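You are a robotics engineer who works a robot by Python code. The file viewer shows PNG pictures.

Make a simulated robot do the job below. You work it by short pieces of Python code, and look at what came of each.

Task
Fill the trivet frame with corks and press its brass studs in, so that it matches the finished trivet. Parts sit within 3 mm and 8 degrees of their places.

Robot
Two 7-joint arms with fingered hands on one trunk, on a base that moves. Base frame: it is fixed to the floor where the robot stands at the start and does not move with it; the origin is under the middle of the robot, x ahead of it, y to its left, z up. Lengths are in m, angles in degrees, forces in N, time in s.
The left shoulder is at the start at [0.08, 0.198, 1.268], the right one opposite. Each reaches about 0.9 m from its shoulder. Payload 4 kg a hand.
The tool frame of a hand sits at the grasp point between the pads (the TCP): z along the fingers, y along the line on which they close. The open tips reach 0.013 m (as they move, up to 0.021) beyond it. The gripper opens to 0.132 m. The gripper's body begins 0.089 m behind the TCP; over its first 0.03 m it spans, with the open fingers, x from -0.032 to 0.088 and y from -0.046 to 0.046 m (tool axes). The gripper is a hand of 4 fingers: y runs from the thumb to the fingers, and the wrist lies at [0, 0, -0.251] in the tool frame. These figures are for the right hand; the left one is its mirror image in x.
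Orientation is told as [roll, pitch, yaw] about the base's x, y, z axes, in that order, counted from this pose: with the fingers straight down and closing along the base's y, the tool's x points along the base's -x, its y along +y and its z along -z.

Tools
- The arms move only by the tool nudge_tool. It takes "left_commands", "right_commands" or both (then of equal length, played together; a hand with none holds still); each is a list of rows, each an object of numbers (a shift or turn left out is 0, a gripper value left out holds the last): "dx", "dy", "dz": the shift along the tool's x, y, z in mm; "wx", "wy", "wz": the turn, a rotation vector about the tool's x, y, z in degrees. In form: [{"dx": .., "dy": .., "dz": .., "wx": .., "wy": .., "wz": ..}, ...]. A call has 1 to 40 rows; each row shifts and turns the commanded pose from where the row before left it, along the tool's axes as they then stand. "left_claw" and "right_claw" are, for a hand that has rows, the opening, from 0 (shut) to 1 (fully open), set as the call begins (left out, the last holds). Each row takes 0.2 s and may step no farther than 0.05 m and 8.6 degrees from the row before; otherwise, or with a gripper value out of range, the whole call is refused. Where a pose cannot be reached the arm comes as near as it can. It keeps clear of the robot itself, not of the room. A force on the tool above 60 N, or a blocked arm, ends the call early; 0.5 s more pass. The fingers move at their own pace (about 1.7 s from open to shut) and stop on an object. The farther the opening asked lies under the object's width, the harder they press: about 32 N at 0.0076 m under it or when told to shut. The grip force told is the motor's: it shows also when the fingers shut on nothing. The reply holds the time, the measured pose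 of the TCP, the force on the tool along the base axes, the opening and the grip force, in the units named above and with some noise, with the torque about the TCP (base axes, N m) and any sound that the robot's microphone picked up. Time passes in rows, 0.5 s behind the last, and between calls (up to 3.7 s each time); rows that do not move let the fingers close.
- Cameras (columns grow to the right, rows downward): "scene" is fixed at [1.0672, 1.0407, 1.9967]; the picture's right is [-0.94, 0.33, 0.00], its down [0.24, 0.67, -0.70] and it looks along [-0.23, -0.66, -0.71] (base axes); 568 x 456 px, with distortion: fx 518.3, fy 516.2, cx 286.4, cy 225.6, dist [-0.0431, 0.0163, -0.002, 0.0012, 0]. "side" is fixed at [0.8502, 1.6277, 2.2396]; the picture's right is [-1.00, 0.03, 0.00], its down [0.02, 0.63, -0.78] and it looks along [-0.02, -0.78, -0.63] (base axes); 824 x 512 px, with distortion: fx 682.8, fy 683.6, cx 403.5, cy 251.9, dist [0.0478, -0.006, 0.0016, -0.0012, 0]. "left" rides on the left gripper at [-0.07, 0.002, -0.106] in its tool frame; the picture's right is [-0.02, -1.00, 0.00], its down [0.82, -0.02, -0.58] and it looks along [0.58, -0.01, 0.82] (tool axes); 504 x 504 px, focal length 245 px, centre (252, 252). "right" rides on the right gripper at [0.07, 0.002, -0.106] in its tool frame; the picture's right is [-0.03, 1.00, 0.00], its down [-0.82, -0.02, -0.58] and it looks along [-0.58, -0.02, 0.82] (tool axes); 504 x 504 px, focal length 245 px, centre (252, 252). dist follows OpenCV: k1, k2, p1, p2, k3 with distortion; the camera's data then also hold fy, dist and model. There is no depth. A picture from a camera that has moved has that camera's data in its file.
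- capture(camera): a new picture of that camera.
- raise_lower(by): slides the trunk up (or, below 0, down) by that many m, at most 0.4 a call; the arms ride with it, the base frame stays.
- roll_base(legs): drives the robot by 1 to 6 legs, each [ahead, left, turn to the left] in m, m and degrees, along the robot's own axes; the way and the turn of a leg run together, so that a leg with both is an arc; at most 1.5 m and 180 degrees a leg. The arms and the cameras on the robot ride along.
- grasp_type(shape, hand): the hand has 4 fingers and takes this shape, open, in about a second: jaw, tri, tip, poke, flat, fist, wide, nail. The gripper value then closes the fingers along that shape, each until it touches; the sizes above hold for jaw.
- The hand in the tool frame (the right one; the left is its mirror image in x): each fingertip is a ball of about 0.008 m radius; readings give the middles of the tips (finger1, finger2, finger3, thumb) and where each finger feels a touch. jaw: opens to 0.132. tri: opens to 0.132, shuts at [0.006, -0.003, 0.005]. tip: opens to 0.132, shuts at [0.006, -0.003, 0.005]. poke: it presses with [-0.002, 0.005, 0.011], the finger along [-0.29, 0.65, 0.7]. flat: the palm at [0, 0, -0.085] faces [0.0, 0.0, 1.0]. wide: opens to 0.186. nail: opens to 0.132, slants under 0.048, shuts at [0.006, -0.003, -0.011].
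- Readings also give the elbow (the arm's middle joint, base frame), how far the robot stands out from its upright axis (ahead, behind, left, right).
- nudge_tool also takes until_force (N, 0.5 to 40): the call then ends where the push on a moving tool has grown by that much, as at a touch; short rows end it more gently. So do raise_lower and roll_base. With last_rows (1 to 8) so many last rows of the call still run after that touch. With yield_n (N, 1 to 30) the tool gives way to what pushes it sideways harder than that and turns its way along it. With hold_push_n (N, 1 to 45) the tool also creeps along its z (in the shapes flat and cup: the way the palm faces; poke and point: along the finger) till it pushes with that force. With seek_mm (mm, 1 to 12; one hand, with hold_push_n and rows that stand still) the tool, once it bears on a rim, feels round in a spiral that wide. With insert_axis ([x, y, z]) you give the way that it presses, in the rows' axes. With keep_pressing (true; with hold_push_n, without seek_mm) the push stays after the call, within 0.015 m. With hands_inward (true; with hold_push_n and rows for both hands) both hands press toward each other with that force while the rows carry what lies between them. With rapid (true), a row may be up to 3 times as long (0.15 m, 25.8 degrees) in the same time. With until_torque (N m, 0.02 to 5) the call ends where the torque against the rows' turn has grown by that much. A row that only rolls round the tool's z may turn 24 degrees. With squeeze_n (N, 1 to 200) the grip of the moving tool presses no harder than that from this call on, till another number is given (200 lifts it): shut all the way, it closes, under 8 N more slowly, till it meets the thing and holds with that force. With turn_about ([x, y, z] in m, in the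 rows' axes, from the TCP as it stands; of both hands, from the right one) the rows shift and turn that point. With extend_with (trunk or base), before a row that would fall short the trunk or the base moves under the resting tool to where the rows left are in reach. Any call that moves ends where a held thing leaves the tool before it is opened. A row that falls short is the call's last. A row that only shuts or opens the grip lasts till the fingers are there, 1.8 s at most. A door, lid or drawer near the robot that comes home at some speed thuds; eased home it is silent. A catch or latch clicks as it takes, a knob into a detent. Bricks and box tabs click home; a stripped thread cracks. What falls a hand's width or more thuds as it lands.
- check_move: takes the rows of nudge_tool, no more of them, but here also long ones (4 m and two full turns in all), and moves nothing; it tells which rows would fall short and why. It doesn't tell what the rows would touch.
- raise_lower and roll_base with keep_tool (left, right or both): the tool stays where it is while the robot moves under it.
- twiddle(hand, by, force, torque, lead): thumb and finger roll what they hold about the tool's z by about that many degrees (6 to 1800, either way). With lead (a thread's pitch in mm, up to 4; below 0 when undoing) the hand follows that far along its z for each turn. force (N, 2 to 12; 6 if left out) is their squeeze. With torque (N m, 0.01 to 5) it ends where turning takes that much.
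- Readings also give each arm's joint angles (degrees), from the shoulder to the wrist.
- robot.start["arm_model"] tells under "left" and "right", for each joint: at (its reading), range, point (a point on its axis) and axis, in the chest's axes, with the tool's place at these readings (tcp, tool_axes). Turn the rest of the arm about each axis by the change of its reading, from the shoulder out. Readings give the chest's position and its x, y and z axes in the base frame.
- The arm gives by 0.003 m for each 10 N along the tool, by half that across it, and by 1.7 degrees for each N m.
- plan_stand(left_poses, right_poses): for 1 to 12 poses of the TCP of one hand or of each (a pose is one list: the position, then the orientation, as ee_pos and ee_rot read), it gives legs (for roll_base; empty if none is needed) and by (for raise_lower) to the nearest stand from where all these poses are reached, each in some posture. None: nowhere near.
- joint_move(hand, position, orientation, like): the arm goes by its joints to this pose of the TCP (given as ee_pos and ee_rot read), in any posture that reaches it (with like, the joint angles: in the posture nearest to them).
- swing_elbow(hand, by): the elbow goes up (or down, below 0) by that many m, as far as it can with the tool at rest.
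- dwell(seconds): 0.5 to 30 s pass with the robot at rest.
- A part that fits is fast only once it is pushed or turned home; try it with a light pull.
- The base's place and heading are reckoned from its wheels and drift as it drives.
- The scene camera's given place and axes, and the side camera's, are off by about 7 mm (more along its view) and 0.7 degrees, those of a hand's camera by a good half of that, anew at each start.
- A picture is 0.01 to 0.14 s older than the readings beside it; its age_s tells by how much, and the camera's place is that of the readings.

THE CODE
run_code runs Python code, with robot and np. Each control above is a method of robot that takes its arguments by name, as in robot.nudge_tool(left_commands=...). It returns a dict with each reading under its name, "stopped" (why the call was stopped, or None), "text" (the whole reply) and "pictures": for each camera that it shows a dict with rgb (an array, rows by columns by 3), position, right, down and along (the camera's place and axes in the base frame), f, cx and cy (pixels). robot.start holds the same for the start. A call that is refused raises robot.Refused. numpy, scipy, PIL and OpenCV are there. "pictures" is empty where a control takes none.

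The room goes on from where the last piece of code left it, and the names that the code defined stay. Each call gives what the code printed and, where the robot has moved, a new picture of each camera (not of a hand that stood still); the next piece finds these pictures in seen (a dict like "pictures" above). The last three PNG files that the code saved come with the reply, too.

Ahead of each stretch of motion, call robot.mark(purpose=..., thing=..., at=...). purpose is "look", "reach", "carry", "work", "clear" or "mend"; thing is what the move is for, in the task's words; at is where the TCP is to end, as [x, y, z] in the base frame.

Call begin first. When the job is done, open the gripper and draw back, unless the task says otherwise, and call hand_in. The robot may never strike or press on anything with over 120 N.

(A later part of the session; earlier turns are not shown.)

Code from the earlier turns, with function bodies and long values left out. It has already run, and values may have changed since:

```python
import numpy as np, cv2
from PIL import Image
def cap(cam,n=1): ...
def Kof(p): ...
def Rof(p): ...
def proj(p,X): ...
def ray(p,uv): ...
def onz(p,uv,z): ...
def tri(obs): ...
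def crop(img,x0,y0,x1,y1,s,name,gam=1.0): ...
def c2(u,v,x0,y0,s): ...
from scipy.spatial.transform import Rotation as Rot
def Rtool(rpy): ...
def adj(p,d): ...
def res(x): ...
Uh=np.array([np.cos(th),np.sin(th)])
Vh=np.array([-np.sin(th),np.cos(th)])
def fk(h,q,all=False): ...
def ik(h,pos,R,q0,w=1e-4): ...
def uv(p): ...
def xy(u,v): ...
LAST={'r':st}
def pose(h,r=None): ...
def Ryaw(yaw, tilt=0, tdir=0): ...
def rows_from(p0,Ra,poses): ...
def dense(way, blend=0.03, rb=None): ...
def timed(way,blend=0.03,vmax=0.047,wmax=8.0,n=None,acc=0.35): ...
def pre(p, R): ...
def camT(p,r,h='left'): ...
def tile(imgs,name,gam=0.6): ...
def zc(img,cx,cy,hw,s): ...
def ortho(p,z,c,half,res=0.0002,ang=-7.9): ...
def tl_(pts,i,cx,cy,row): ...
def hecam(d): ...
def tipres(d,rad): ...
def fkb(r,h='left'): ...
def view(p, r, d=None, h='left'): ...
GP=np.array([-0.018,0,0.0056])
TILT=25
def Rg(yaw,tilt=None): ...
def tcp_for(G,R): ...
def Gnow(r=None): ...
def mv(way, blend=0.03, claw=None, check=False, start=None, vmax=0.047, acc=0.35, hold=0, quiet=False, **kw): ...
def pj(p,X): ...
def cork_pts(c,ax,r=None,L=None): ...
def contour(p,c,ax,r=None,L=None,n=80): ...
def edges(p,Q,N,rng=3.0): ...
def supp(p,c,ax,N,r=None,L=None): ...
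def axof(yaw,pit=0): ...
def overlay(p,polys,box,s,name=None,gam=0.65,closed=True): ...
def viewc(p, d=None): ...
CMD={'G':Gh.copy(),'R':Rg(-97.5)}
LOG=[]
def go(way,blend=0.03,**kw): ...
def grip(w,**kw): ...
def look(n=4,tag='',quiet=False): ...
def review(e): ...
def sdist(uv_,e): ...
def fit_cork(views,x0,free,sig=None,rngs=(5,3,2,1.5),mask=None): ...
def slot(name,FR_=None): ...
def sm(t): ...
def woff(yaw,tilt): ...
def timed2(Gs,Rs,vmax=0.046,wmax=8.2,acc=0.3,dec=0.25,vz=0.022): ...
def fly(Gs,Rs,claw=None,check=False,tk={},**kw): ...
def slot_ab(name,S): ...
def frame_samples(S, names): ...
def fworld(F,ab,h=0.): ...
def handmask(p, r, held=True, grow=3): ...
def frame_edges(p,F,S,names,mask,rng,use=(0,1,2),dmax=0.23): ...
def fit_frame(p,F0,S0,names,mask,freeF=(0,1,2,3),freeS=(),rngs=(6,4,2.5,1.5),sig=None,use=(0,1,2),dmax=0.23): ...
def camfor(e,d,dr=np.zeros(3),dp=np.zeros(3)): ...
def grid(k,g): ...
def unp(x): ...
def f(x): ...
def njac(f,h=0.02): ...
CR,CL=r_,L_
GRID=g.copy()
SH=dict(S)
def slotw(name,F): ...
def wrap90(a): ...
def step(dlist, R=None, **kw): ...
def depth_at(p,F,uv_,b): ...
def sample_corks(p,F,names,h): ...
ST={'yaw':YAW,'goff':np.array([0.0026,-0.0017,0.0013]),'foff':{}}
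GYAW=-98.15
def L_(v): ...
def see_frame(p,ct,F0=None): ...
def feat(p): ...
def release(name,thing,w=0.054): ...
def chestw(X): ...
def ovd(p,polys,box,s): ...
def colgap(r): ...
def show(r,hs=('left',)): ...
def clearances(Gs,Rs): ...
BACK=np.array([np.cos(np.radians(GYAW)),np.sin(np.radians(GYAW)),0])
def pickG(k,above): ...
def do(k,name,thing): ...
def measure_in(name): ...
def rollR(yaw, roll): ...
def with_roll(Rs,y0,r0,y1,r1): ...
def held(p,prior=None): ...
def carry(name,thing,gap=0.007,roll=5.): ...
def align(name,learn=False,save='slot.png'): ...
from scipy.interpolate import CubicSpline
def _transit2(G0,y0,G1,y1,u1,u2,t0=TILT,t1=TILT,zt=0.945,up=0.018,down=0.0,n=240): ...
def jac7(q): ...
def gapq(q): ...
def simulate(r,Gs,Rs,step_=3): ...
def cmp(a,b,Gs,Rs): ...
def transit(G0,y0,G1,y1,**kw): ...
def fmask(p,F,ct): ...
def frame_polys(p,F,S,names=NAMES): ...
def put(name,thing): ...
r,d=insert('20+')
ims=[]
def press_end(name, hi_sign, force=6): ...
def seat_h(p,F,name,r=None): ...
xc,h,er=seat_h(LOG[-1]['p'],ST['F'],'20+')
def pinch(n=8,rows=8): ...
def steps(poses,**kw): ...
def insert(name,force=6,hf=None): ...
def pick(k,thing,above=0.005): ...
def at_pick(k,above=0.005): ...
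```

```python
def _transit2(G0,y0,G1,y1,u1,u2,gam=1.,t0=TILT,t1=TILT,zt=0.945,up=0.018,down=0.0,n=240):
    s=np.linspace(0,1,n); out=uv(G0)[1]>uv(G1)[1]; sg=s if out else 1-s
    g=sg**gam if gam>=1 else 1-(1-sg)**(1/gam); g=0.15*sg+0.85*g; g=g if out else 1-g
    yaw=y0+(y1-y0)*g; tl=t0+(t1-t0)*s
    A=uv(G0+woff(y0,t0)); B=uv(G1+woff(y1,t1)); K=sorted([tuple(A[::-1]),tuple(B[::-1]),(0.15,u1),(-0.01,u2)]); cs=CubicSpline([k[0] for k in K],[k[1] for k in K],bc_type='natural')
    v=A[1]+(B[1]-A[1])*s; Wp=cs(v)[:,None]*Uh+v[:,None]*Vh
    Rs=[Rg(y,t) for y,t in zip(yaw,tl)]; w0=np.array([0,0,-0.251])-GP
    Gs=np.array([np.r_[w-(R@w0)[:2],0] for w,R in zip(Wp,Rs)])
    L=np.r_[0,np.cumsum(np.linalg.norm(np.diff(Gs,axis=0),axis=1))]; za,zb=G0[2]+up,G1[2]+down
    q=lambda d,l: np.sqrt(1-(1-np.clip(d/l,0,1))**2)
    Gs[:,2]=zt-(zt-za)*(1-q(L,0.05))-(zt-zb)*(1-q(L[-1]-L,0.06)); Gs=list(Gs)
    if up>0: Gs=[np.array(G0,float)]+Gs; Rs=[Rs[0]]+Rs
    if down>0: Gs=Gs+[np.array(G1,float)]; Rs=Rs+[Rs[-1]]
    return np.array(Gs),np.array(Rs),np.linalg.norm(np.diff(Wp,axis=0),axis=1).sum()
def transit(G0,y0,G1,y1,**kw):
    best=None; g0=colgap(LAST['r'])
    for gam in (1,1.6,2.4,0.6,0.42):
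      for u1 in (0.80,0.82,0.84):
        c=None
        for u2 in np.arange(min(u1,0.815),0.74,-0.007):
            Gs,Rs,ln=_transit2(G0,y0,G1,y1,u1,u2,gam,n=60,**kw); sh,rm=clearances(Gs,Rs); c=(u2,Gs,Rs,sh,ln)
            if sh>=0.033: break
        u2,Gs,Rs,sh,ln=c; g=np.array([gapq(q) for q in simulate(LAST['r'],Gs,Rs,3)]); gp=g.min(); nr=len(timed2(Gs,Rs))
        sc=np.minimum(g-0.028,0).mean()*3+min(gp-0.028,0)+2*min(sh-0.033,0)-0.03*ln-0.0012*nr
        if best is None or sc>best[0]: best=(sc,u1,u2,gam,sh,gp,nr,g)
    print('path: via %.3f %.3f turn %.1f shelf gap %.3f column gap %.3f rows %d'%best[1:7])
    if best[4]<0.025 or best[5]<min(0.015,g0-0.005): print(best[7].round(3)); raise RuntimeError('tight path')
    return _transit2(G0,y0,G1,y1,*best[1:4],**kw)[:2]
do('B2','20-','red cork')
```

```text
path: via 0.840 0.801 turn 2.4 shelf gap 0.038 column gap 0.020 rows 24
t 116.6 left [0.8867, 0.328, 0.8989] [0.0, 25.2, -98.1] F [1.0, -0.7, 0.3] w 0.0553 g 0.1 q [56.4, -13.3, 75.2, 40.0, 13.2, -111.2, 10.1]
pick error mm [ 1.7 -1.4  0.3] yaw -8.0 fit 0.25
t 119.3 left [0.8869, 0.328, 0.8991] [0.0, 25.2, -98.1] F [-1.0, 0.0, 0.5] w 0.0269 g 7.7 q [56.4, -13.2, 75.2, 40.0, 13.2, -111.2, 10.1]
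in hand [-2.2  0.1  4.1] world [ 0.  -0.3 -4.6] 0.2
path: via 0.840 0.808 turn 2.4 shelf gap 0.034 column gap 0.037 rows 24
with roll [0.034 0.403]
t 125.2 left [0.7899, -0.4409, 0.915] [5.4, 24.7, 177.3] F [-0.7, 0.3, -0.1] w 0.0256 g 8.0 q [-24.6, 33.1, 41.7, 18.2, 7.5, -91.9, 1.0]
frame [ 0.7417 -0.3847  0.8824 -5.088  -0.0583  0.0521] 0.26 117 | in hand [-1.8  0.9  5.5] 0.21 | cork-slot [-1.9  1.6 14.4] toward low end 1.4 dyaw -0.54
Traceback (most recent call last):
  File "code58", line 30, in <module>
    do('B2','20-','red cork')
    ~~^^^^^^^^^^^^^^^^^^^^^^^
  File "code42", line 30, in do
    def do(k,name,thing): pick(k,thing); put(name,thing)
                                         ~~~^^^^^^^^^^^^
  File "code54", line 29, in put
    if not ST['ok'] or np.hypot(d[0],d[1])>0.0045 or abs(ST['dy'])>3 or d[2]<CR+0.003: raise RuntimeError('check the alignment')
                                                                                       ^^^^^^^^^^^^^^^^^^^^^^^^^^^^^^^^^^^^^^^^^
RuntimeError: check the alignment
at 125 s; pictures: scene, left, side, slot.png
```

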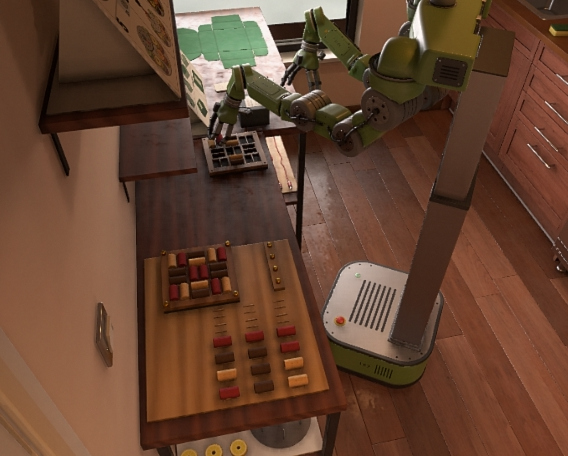

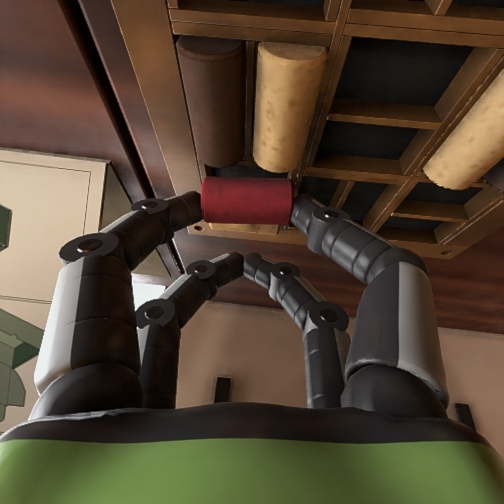

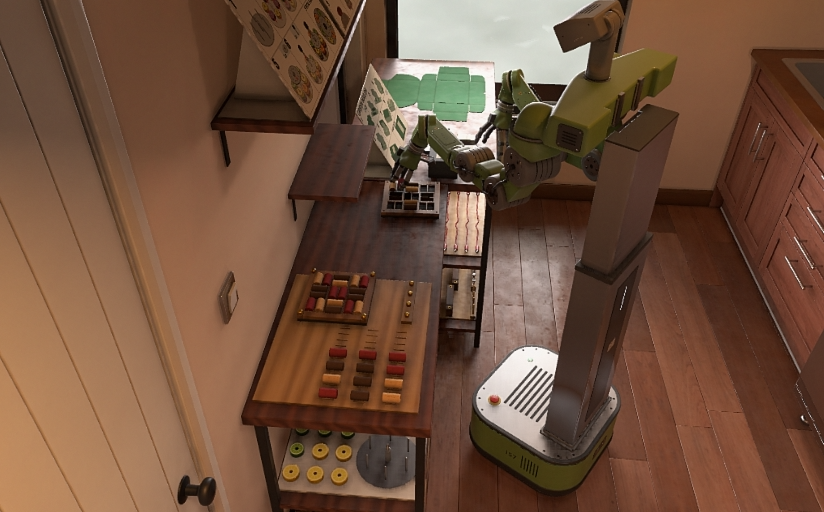

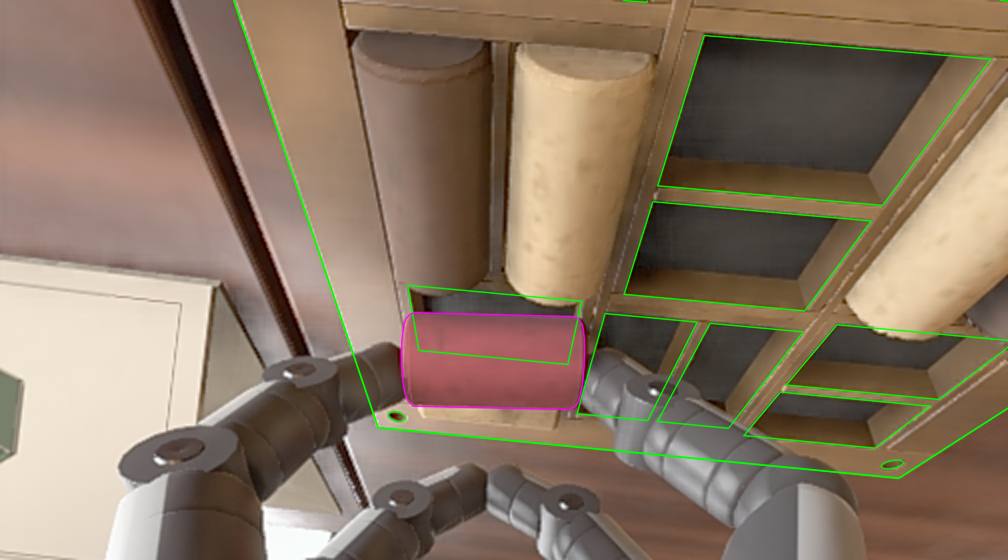

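```python
def finish(name,thing,**kw):
    r,d=insert(name,**kw)
    if r['stopped'] or d[2]+0.022*abs(np.sin(np.radians(ST['pit'])))>0.0112 or abs(ST['pit'])>8.5: raise RuntimeError('check the insertion')
    h,pt=release(name,thing)
    if abs(h-0.9)>1.2 or abs(pt)>2: raise RuntimeError('check the seat')
def put(name,thing):
    carry(name,thing); d=ST['d']
    if not ST['ok'] or np.hypot(d[0],d[1])>0.0045 or abs(ST['dy'])>3 or d[2]<CR+0.002: raise RuntimeError('check the alignment')
    finish(name,thing)
print(ST['foff'],(Gnow()-CMD['G'])*1000)
finish('20-','red cork'); ST['foff'][-185][2]+=0.001
```

```text
{-275: array([ 7.04975299e-04, -3.77650721e-05,  1.29370811e-03]), -185: array([ 0.0008936 , -0.00040963,  0.00288266])} [-2.78889269  2.76497874 -5.93452045]
t 127.2 left [0.7928, -0.4435, 0.9065] [-0.1, 24.9, 174.9] F [-0.8, -0.1, -0.3] w 0.0253 g 7.8 q [-25.5, 43.4, 31.1, 14.1, 5.0, -92.2, 2.0]
in: cork-slot [ 0.5 -0.3  5. ] along tool y 0.3 pitch 0.1 fits 0.28 0.14 116
t 129.1 left [0.793, -0.4436, 0.9069] [-0.1, 24.9, 174.9] F [0.6, 0.2, 0.9] w 0.0545 g 0.1 q [-25.5, 43.4, 31.2, 14.1, 5.0, -92.1, 2.0]
20- seat height mm 0.3 pitch 0.4 fits 0.31 0.27 117
at 129 s; pictures: scene, left, side, seat.png
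```

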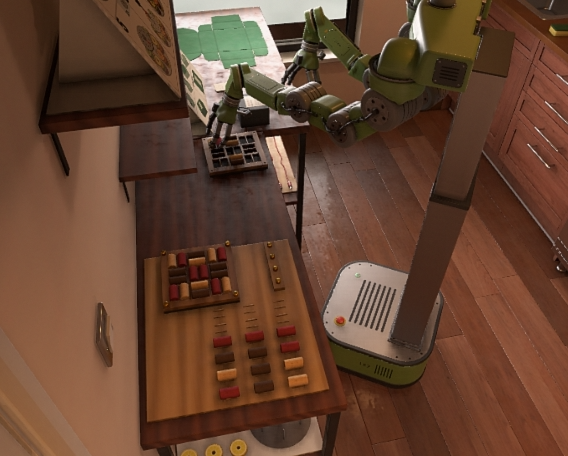

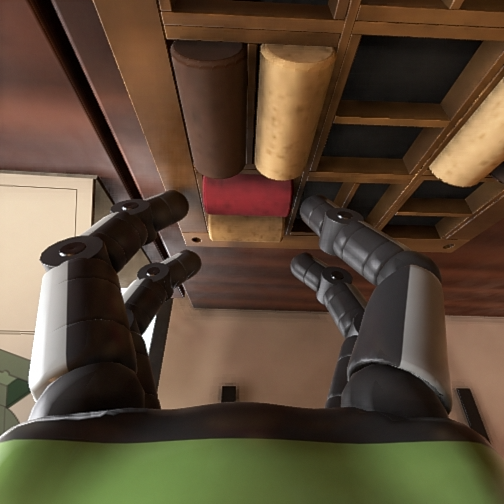

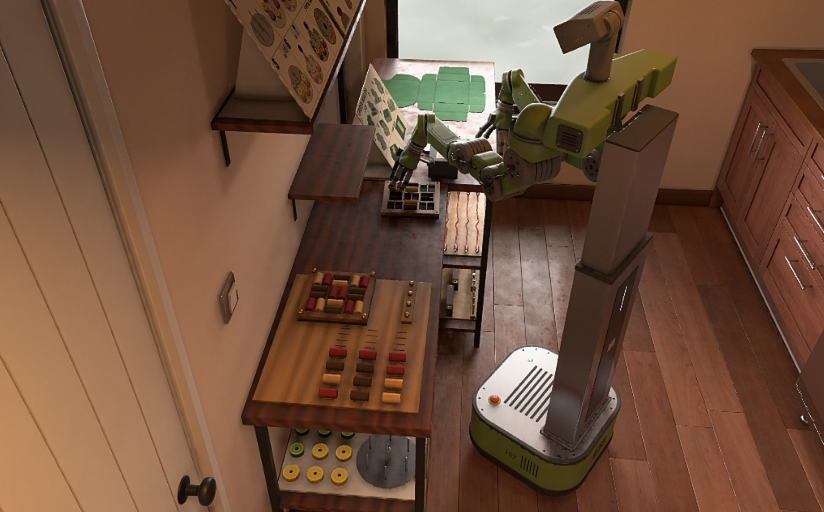

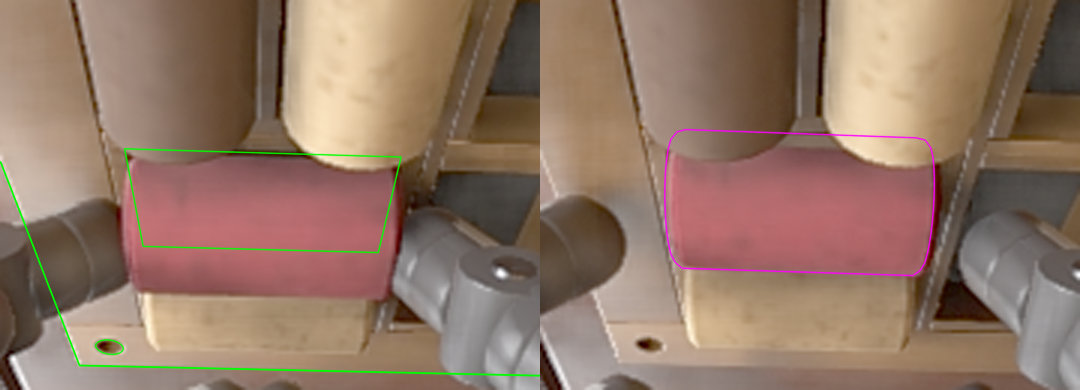

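```python
for e in LOG[18:]:
    print('%-14s'%e['tag'],((e['p']['G']-e['cmdG'])*1000).round(1),np.degrees(Rot.from_matrix(e['p']['Rt']@e['cmdR'].T).as_rotvec()).round(2),e['r']['chest position'])
```

```text
in 10+ again   [ 0.2  0.1 -1.2] [ 0.08 -0.19 -0.06] [0.2623, 0.011, 1.3122]
in 10+         [-0.4 -0.7  1. ] [ 0.08 -0.19 -0.06] [0.2626, 0.0109, 1.3121]
rel 10+        [-0.4 -0.8  1.1] [ 0.08 -0.19 -0.06] [0.2626, 0.0109, 1.3121]
at C1          [-1.4 -0.6 -0.6] [ 0.01  0.09 -0.01] [0.2629, 0.0125, 1.3131]
held C1        [-1.4 -0.6 -0.6] [0.03 0.18 0.13] [0.2629, 0.0125, 1.3131]
fallen         [0. 0. 0.] [0. 0. 0.] [0.2627, 0.0129, 1.3131]
at fallen      [-1.5  0.5 -0.9] [-0.09  0.1  -0.34] [0.2642, 0.0132, 1.3052]
held fallen    [-1.   0.6 -1.1] [-0.09  0.1  -0.34] [0.2642, 0.0132, 1.3052]
held fallen 2  [-1.1  0.6 -1.2] [-0.08  0.19 -0.3 ] [0.2642, 0.0132, 1.3052]
over 10-       [-0.3  0.7 -2.5] [ 0.08 -0.18 -0.02] [0.2637, 0.0104, 1.3104]
in 10-         [-0.7  0.8  0.2] [-0.04 -0.26 -0.08] [0.2632, 0.0108, 1.3105]
rel 10-        [-0.4  0.4 -0.3] [ 0.08 -0.18 -0.02] [0.2636, 0.0104, 1.3104]
at C2          [-2.3  1.5  0.2] [ 0.3  -0.04  0.15] [0.2636, 0.0133, 1.3144]
held C2        [-2.2  1.5  0.4] [ 0.3  -0.04  0.15] [0.2636, 0.0133, 1.3143]
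over 20+       [ 0.6 -1.  -1.3] [ 0.18 -0.21  0.13] [0.2627, 0.0107, 1.3144]
in 20+         [ 1.2  0.6 -0.5] [ 0.18 -0.21  0.23] [0.2625, 0.0103, 1.3144]
rel 20+        [ 0.5  1.5 -1.9] [ 0.18 -0.21  0.13] [0.2627, 0.0107, 1.3144]
pressed 20+    [-0.9  0.5 -2.8] [-0.09 -0.2   0.21] [0.263, 0.0091, 1.3136]
at B2          [-2.6  1.  -0.4] [ 0.2  -0.03  0.05] [0.2634, 0.0133, 1.3104]
held B2        [-2.4  1.  -0.2] [ 0.2  -0.03  0.05] [0.2634, 0.0133, 1.3104]
over 20-       [-2.8  2.8 -5.9] [0.11 0.19 0.29] [0.2635, 0.0104, 1.3145]
in 20-         [-1.6  3.3 -4.9] [0.1  0.09 0.21] [0.2632, 0.0109, 1.313]
rel 20-        [-1.4  3.2 -4.5] [0.1  0.09 0.21] [0.2633, 0.0109, 1.3133]
at 129 s; pictures: none, as the robot has not moved
```

```python
CMD['G']=CMD['G']+np.array([-0.001,0.002,-0.0035]); ST['foff'][-185]=np.array([0.0002,-0.0002,0.002]); print(ST['goff'])
def at_pick(k,above=0.005):
    c=grid(k,GRID)
    for it in range(2):
        p=look(4,'at '+k); x,er=fit_cork([p],[*c,GRID[3],CR,CL,0],[0,1,2,3],sig=[3,3,1.5,1],rngs=(6,4,2,1.5))
        e=x[:3]+[0,0,above]+0.001*BACK-p['G']; print('pick error mm',(e*1000).round(1),'yaw',round(x[3],1),'fit',round(er,2))
        if it==0: ST['goff']=ST['goff']+0.4*e*(er<0.45)
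        if er>0.6 or np.abs(e).max()>0.007:
            overlay(p,[contour(p,x[:3],axof(x[3]))[0]],(150,130,350,270),4,'pick.png'); raise RuntimeError('check the pick')
        if np.hypot(e[0],e[1])<0.0032 and abs(e[2])<0.0022 or it==1: break
        step([e*0.6,e*0.4])
    ct0=p['Rt'].T@(x[:3]-p['G']); r=pinch(); t=r.get('left_touch')
    if not t or t[0] is None or t[3] is None or r['left_gripper_force']<5: print(t); raise RuntimeError('no grip')
    p=look(4,'held '+k,quiet=True); x,er,ct=held(p,ct0); ST['ct']=ct
    print('in hand',(ct*1000).round(1),'world',((x[:3]-p['G'])*1000).round(1),round(er,2))
do('A3','22+','red cork'); print(((Gnow()-CMD['G'])*1000).round(1))
```

```text
[ 0.00216605 -0.00201123  0.0012556 ]
path: via 0.840 0.794 turn 1.6 shelf gap 0.034 column gap 0.027 rows 25
t 135.4 left [0.9729, 0.3598, 0.9004] [0.2, 25.2, -98.1] F [0.1, -0.2, 0.0] w 0.0553 g 0.1 q [57.2, 15.7, 58.5, 20.6, 8.5, -101.4, 7.4]
at A3 G [0.971  0.346  0.8877] read-cmd [-2.3 -0.7  1. ] [ 0.17 -0.21 -0.03]
pick error mm [ 0.7  1.7 -1.1] yaw -7.9 fit 0.21
t 138.1 left [0.9732, 0.3602, 0.9007] [0.1, 25.2, -98.1] F [0.1, -0.5, 0.3] w 0.0262 g 8.2 q [57.3, 15.8, 58.4, 20.6, 8.6, -101.4, 7.4]
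in hand [-0.8 -0.7  7.4] world [-0.4  2.5 -7. ] 0.23
path: via 0.840 0.794 turn 2.4 shelf gap 0.034 column gap 0.024 rows 23
with roll [0.033 0.391]
t 144.2 left [0.828, -0.3371, 0.9235] [5.1, 24.8, 177.2] F [0.5, 0.8, -1.0] w 0.0263 g 8.4 q [-15.9, 7.1, 63.0, 32.9, 14.4, -100.9, -6.7]
frame [ 0.7427 -0.3852  0.8821 -5.266   0.0385  0.0247] 0.19 89 | in hand [-0.5 -0.4  8.3] 0.22 | cork-slot [-0.1 -1.2 21. ] toward low end -1.2 dyaw 0.07
t 145.8 left [0.8275, -0.3361, 0.9069] [-0.4, 25.1, 174.9] F [0.1, 1.7, 0.4] w 0.0265 g 8.4 q [-17.2, 11.9, 58.5, 28.9, 11.3, -101.4, -5.7]
in: cork-slot [ 0.8 -0.5  3.2] along tool y 0.5 pitch -0.7 fits 0.25 0.22 78
t 147.5 left [0.8272, -0.3362, 0.9071] [-0.3, 25.0, 175.0] F [-0.3, 0.2, 0.3] w 0.0542 g 0.1 q [-17.2, 11.8, 58.5, 28.9, 11.3, -101.4, -5.8]
22+ seat height mm -0.7 pitch 0.1 fits 0.25 0.18 75
Traceback (most recent call last):
  File "code61", line 17, in <module>
    do('A3','22+','red cork'); print(((Gnow()-CMD['G'])*1000).round(1))
    ~~^^^^^^^^^^^^^^^^^^^^^^^
  File "code42", line 30, in do
    def do(k,name,thing): pick(k,thing); put(name,thing)
                                         ~~~^^^^^^^^^^^^
  File "code59", line 10, in put
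    finish(name,thing)
    ~~~~~~^^^^^^^^^^^^
  File "code59", line 6, in finish
    if abs(h-0.9)>1.2 or abs(pt)>2: raise RuntimeError('check the seat')
                                    ^^^^^^^^^^^^^^^^^^^^^^^^^^^^^^^^^^^^
RuntimeError: check the seat
at 148 s; pictures: scene, left, side, slot.png, seat.png
```

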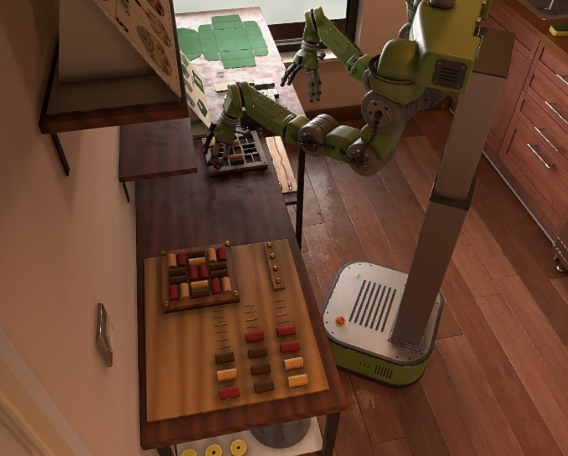

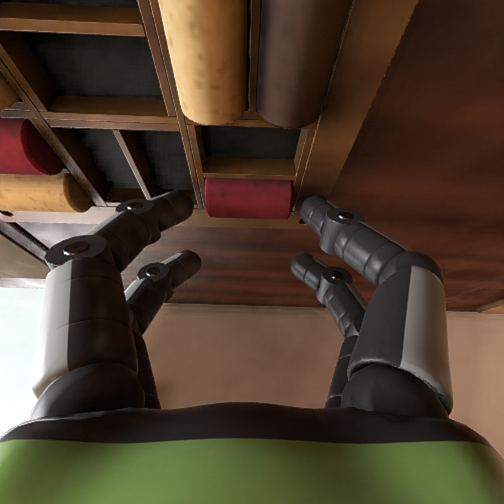

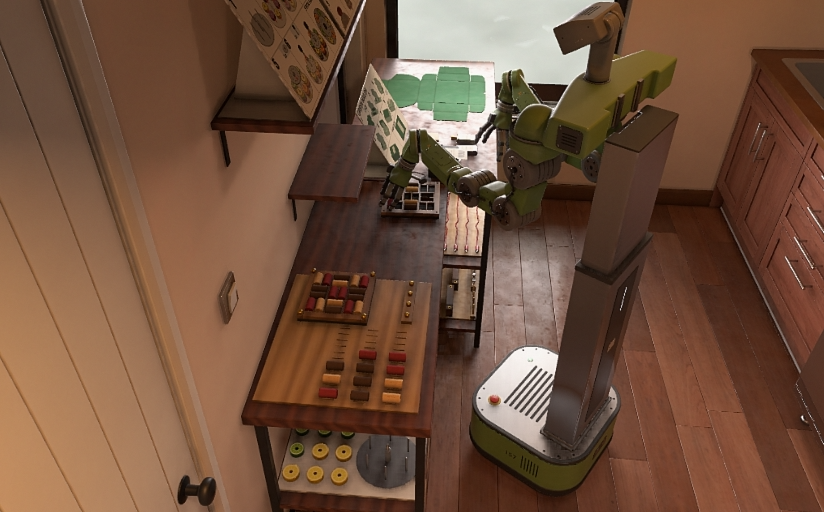

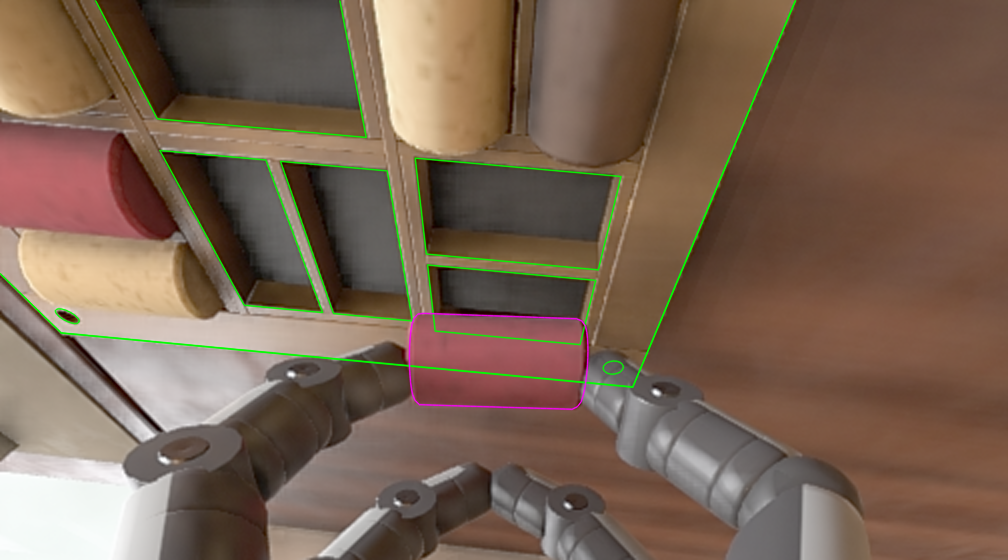

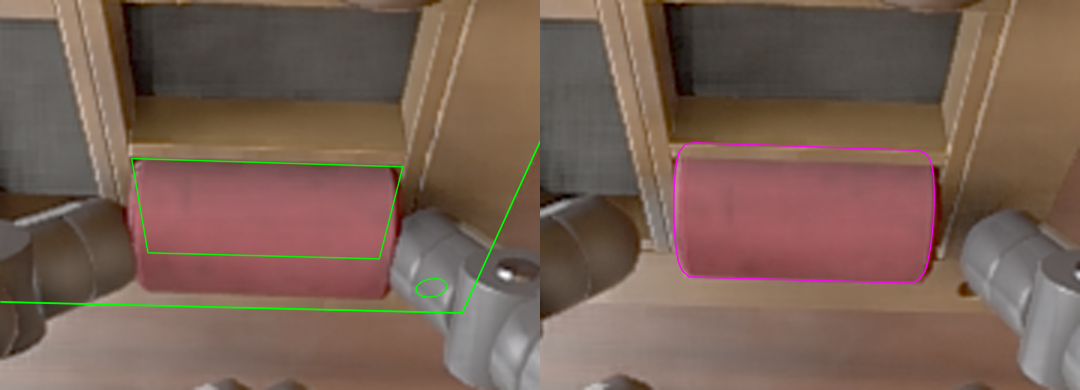

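```python
def finish(name,thing,**kw):
    r,d=insert(name,**kw)
    if r['stopped'] or d[2]+0.022*abs(np.sin(np.radians(ST['pit'])))>0.0112 or abs(ST['pit'])>8.5: raise RuntimeError('check the insertion')
    h,pt=release(name,thing); print('read-cmd',((Gnow()-CMD['G'])*1000).round(1))
    if not -1.5<h<2.0 or abs(pt)>2: raise RuntimeError('check the seat')
do('A5','22-','tan cork')
```

```text
path: via 0.840 0.787 turn 2.4 shelf gap 0.035 column gap 0.029 rows 25
t 153.5 left [0.9856, 0.4519, 0.9004] [0.0, 25.2, -98.2] F [0.2, 0.0, -0.3] w 0.0557 g 0.0 q [65.9, 33.0, 41.2, 16.4, 6.0, -92.1, -3.1]
at A5 G [0.9836 0.4381 0.8877] read-cmd [-2.8  0.3  1.5] [ 0.2  -0.03 -0.05]
pick error mm [ 0.5 -0.5 -1.7] yaw -9.2 fit 0.51
t 156.2 left [0.9855, 0.4519, 0.9002] [0.0, 25.2, -98.2] F [0.0, -1.0, 0.7] w 0.0276 g 8.2 q [65.9, 33.0, 41.1, 16.4, 6.0, -92.1, -3.1]
in hand [-2.3 -0.4  5.7] world [-0.4  0.4 -6.2] 0.48
path: via 0.840 0.787 turn 2.4 shelf gap 0.037 column gap 0.021 rows 24
with roll [0.035 0.388]
t 162.2 left [0.8001, -0.3335, 0.9208] [5.2, 24.8, 177.2] F [-0.4, -0.6, -0.2] w 0.0269 g 7.9 q [-18.2, 1.3, 68.9, 31.6, 13.4, -100.3, -4.4]
frame [ 0.7408 -0.3841  0.8838 -5.2618 -0.0124  0.0698] 0.23 71 | in hand [-1.3  0.3  7.5] 0.24 | cork-slot [ 0.6 -1.8 17.1] toward low end -1.8 dyaw -0.56
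t 163.9 left [0.8009, -0.3334, 0.9098] [-0.2, 25.1, 175.0] F [0.5, 1.1, -1.0] w 0.0272 g 7.7 q [-19.6, 6.1, 65.3, 27.7, 11.1, -102.2, -3.1]
in: cork-slot [ 1.8 -0.9  5.4] along tool y 0.7 pitch -0.5 fits 0.28 0.17 79
t 165.6 left [0.8006, -0.3339, 0.9103] [-0.2, 25.1, 175.0] F [-0.3, 0.4, 0.2] w 0.0542 g 0.1 q [-19.6, 6.2, 65.3, 27.6, 11.1, -102.2, -3.1]
22- seat height mm -0.4 pitch -0.2 fits 0.26 0.25 84
read-cmd [-0.7 -0.3  0.7]
at 166 s; pictures: scene, left, side, slot.png, seat.png
```

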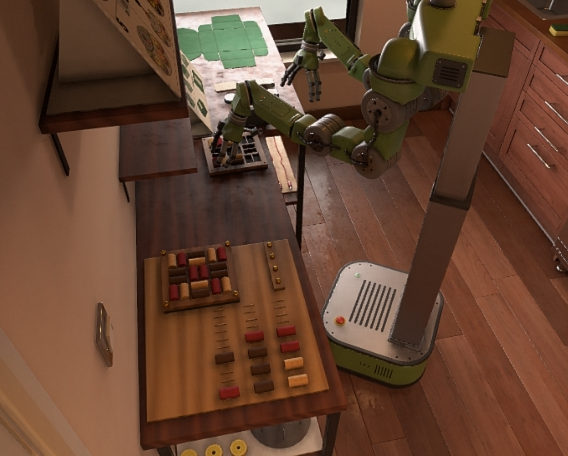

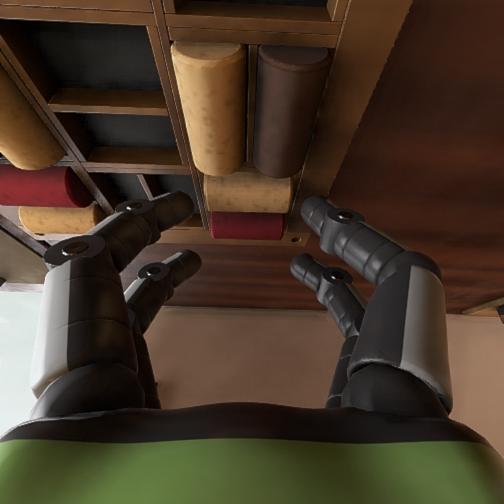

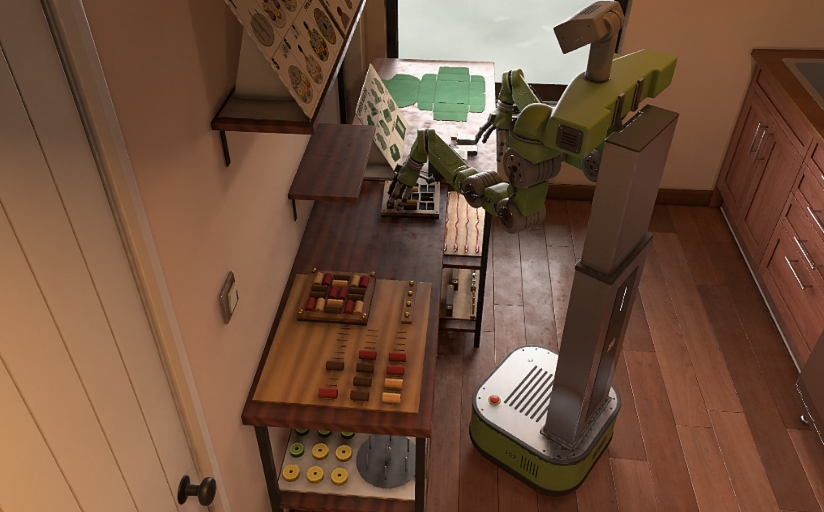

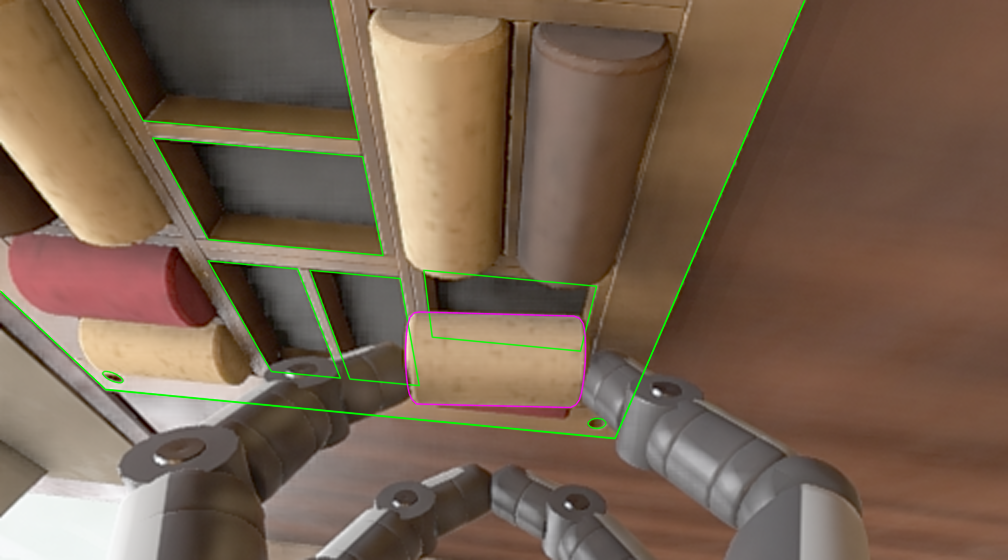

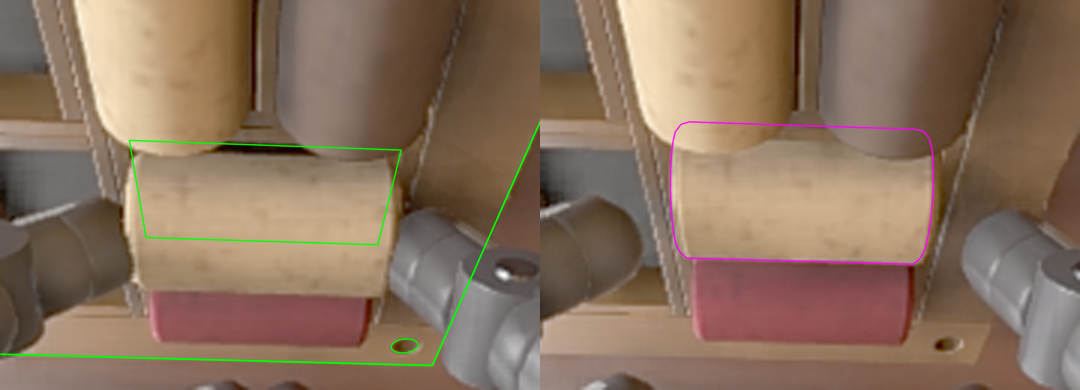

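```python
do('C5','00+','tan cork')
do('B3','00-','red cork')
```

```text
path: via 0.840 0.787 turn 2.4 shelf gap 0.034 column gap 0.026 rows 25
t 171.6 left [0.8282, 0.4742, 0.9] [0.0, 25.2, -98.2] F [-0.7, -0.4, 0.5] w 0.0561 g 0.0 q [76.7, -10.1, 73.9, 37.8, 13.2, -101.0, -13.3]
at C5 G [0.8262 0.4604 0.8873] read-cmd [-2.6  0.2  1.1] [ 0.2  -0.03 -0.05]
pick error mm [-1.3  2.4 -1.9] yaw -8.4 fit 0.26
t 174.3 left [0.8284, 0.4742, 0.8999] [0.0, 25.2, -98.2] F [0.1, -0.9, -0.6] w 0.0246 g 7.2 q [76.7, -10.1, 73.9, 37.8, 13.3, -101.1, -13.3]
in hand [-0.7 -0.   6.6] world [ 0.3  2.2 -6.3] 0.24
path: via 0.840 0.801 turn 2.4 shelf gap 0.033 column gap 0.035 rows 27
with roll [0.033 0.402]
t 180.2 left [0.7065, -0.4392, 0.9223] [5.3, 25.0, 177.0] F [0.3, -0.5, -0.1] w 0.0246 g 7.9 q [-32.7, 20.5, 56.0, 19.8, 8.8, -99.4, 10.5]
frame [ 0.7421 -0.3849  0.8835 -5.2204 -0.0849  0.0169] 0.19 127 | in hand [-0.4  1.   9.1] 0.29 | cork-slot [ 0.4 -4.5 17.7] toward low end -4.4 dyaw 0.27
Traceback (most recent call last):
  File "code63", line 2, in <module>
    do('C5','00+','tan cork')
    ~~^^^^^^^^^^^^^^^^^^^^^^^
  File "code42", line 30, in do
    def do(k,name,thing): pick(k,thing); put(name,thing)
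                                         ~~~^^^^^^^^^^^^
  File "code59", line 9, in put
    if not ST['ok'] or np.hypot(d[0],d[1])>0.0045 or abs(ST['dy'])>3 or d[2]<CR+0.002: raise RuntimeError('check the alignment')
                                                                                       ^^^^^^^^^^^^^^^^^^^^^^^^^^^^^^^^^^^^^^^^^
RuntimeError: check the alignment
at 180 s; pictures: scene, left, side, slot.png
```

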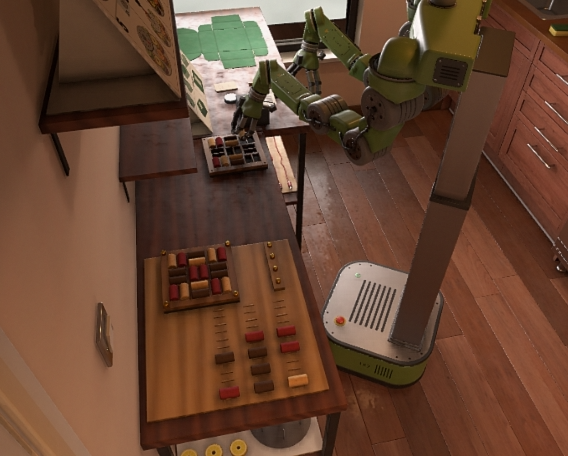

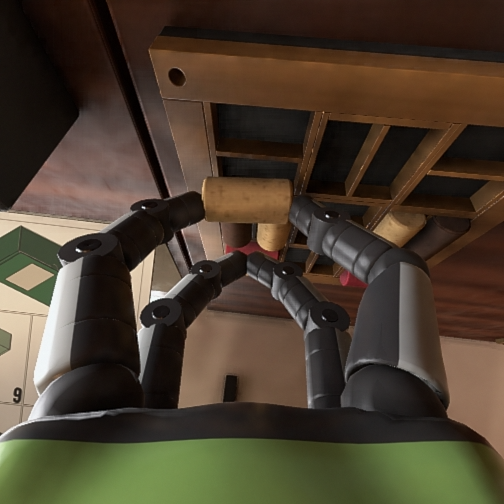

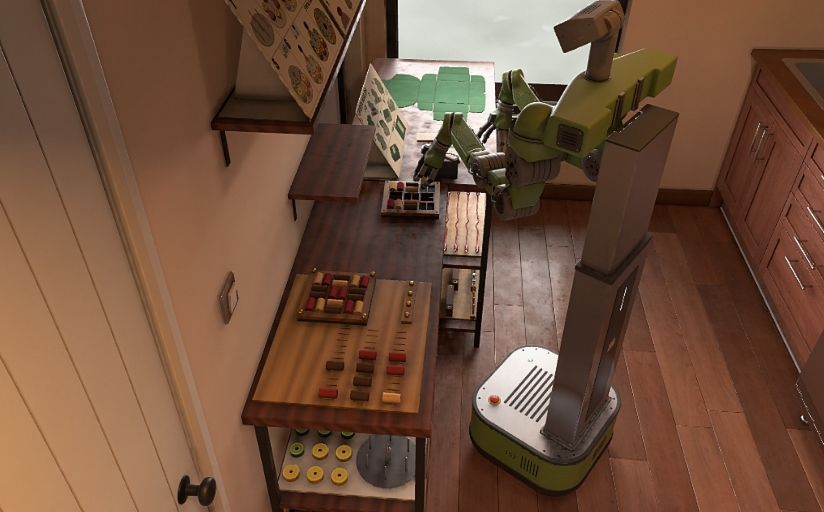

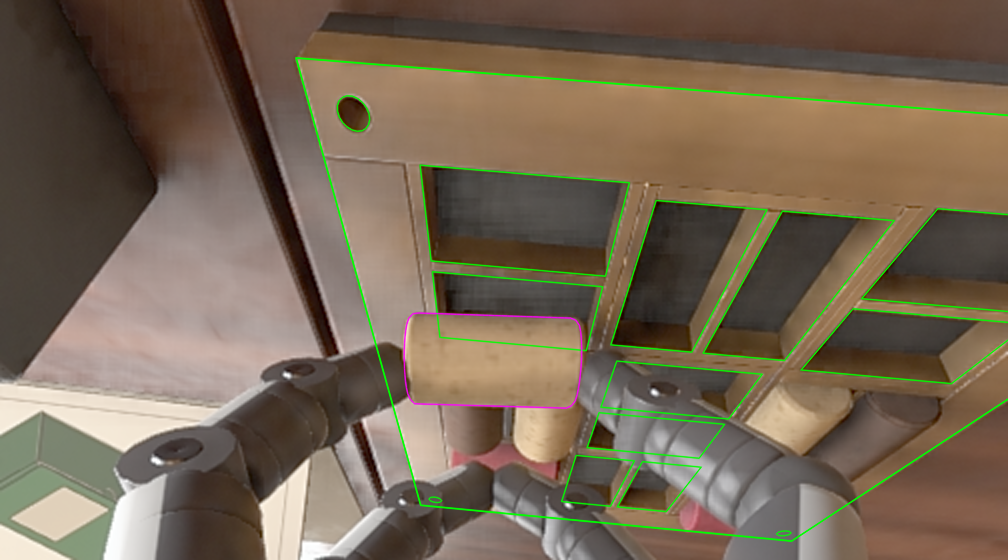

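```python
def insert(name,force=6,hf=None):
    ct=ST['ct']; pin=-(pose('left')[1]@ct)[2]*1000; hf=hf or float(np.clip(10.8-pin,4.0,7.0)); ro=ST['roll']
    t=LAST['r'].get('left_touch'); d=ST['d'].copy()
    if t and t[0] and t[3]: d+=pose('left')[1][:,1]*0.35*np.clip((t[0][1]+t[3][1])/2-ct[1],-0.0015,0.0015)
    dip=[(15.2,-0.5,1),(12.4,-0.3,1),(11.0,1.0,1),(9.8,1.7,0.9),((9.8+hf)/2,1.0,0.45),(hf,0.2,0)]
    if np.hypot(d[0],d[1])>0.0028: dip=[(max(16.5,d[2]*1000-1),-0.5,1)]+dip
    S0=CMD['G']+CMD['R']@ct-d; poses=[]
    for h,c,k in dip:
        R=rollR(ST['yaw'],ro*k)@Rg(ST['yaw']); poses.append((S0+[0,0,h*1e-3]+ST['low']*c*1e-3-R@ct,R))
    r=steps(poses,until_force=force)
    if not r['stopped']: ST['roll']=0.
    d,pt,p=measure_in(name); return r,d
def put(name,thing):
    carry(name,thing); d=ST['d']
    if not ST['ok'] or np.hypot(d[0],d[1])>0.006 or abs(ST['dy'])>3 or d[2]<CR+0.002: raise RuntimeError('check the alignment')
    finish(name,thing)
def do(k,name,thing): pick(k,thing,0.0042); put(name,thing)
finish('00+','tan cork')
do('B3','00-','red cork')
```

```text
t 182.7 left [0.7037, -0.4346, 0.9086] [-0.1, 25.0, 174.7] F [0.0, -2.5, 0.8] w 0.0247 g 8.2 q [-33.5, 26.3, 50.5, 15.8, 7.6, -100.9, 11.5]
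in: cork-slot [0.5 0.1 3.5] along tool y -0.2 pitch 0.1 fits 0.19 0.25 105
t 184.4 left [0.7045, -0.4342, 0.9079] [-0.2, 25.1, 174.8] F [-0.4, 0.4, 0.0] w 0.0541 g 0.1 q [-33.5, 26.3, 50.4, 15.7, 7.6, -100.9, 11.5]
00+ seat height mm 0.4 pitch 0.2 fits 0.2 0.26 105
read-cmd [-1.7 -1.2 -1.9]
path: via 0.840 0.801 turn 2.4 shelf gap 0.040 column gap 0.033 rows 26
t 190.7 left [0.8931, 0.3716, 0.8978] [0.0, 25.4, -97.9] F [0.3, 0.7, 0.8] w 0.0561 g 0.1 q [61.4, -7.6, 73.7, 33.7, 11.3, -105.7, 3.9]
at B3 G [0.8912 0.3579 0.885 ] read-cmd [-3.  -1.7  0.4] [ 0.4  -0.06  0.25]
pick error mm [0.8 0.2 0.7] yaw -8.1 fit 0.18
t 193.4 left [0.8932, 0.3717, 0.8979] [0.0, 25.4, -97.9] F [-0.3, 0.4, 0.0] w 0.026 g 8.1 q [61.5, -7.6, 73.7, 33.7, 11.3, -105.7, 3.8]
in hand [-0.3  0.9  4.1] world [ 1.1  1.4 -3.8] 0.17
path: via 0.840 0.801 turn 2.4 shelf gap 0.039 column gap 0.032 rows 25
with roll [0.039 0.402]
t 199.8 left [0.679, -0.4315, 0.9197] [5.0, 24.9, 177.1] F [0.0, -0.2, 0.1] w 0.0257 g 8.3 q [-35.5, 17.2, 52.3, 30.6, 11.4, -106.2, 14.9]
frame [ 0.743  -0.3838  0.8846 -5.3367 -0.0207 -0.0822] 0.2 91 | in hand [-0.2  1.3  4.1] 0.33 | cork-slot [-2.2 -0.2 18.8] toward low end -0.4 dyaw -0.18
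t 201.4 left [0.6816, -0.4334, 0.9086] [-0.3, 24.9, 175.0] F [0.7, -0.5, -0.1] w 0.0256 g 7.9 q [-35.9, 23.9, 47.2, 25.3, 10.3, -107.3, 15.3]
in: cork-slot [ 1.  -0.4  8.7] along tool y 0.3 pitch -0.5 fits 0.18 0.28 86
t 203.0 left [0.6819, -0.4338, 0.9086] [-0.2, 24.9, 175.0] F [-0.1, -0.4, -0.1] w 0.0543 g 0.0 q [-35.9, 24.1, 47.0, 25.2, 10.3, -107.1, 15.3]
00- seat height mm -0.5 pitch 0.5 fits 0.26 0.24 84
read-cmd [ 0.1 -2.  -0.9]
at 203 s; pictures: scene, left, side, slot.png, seat.png
```

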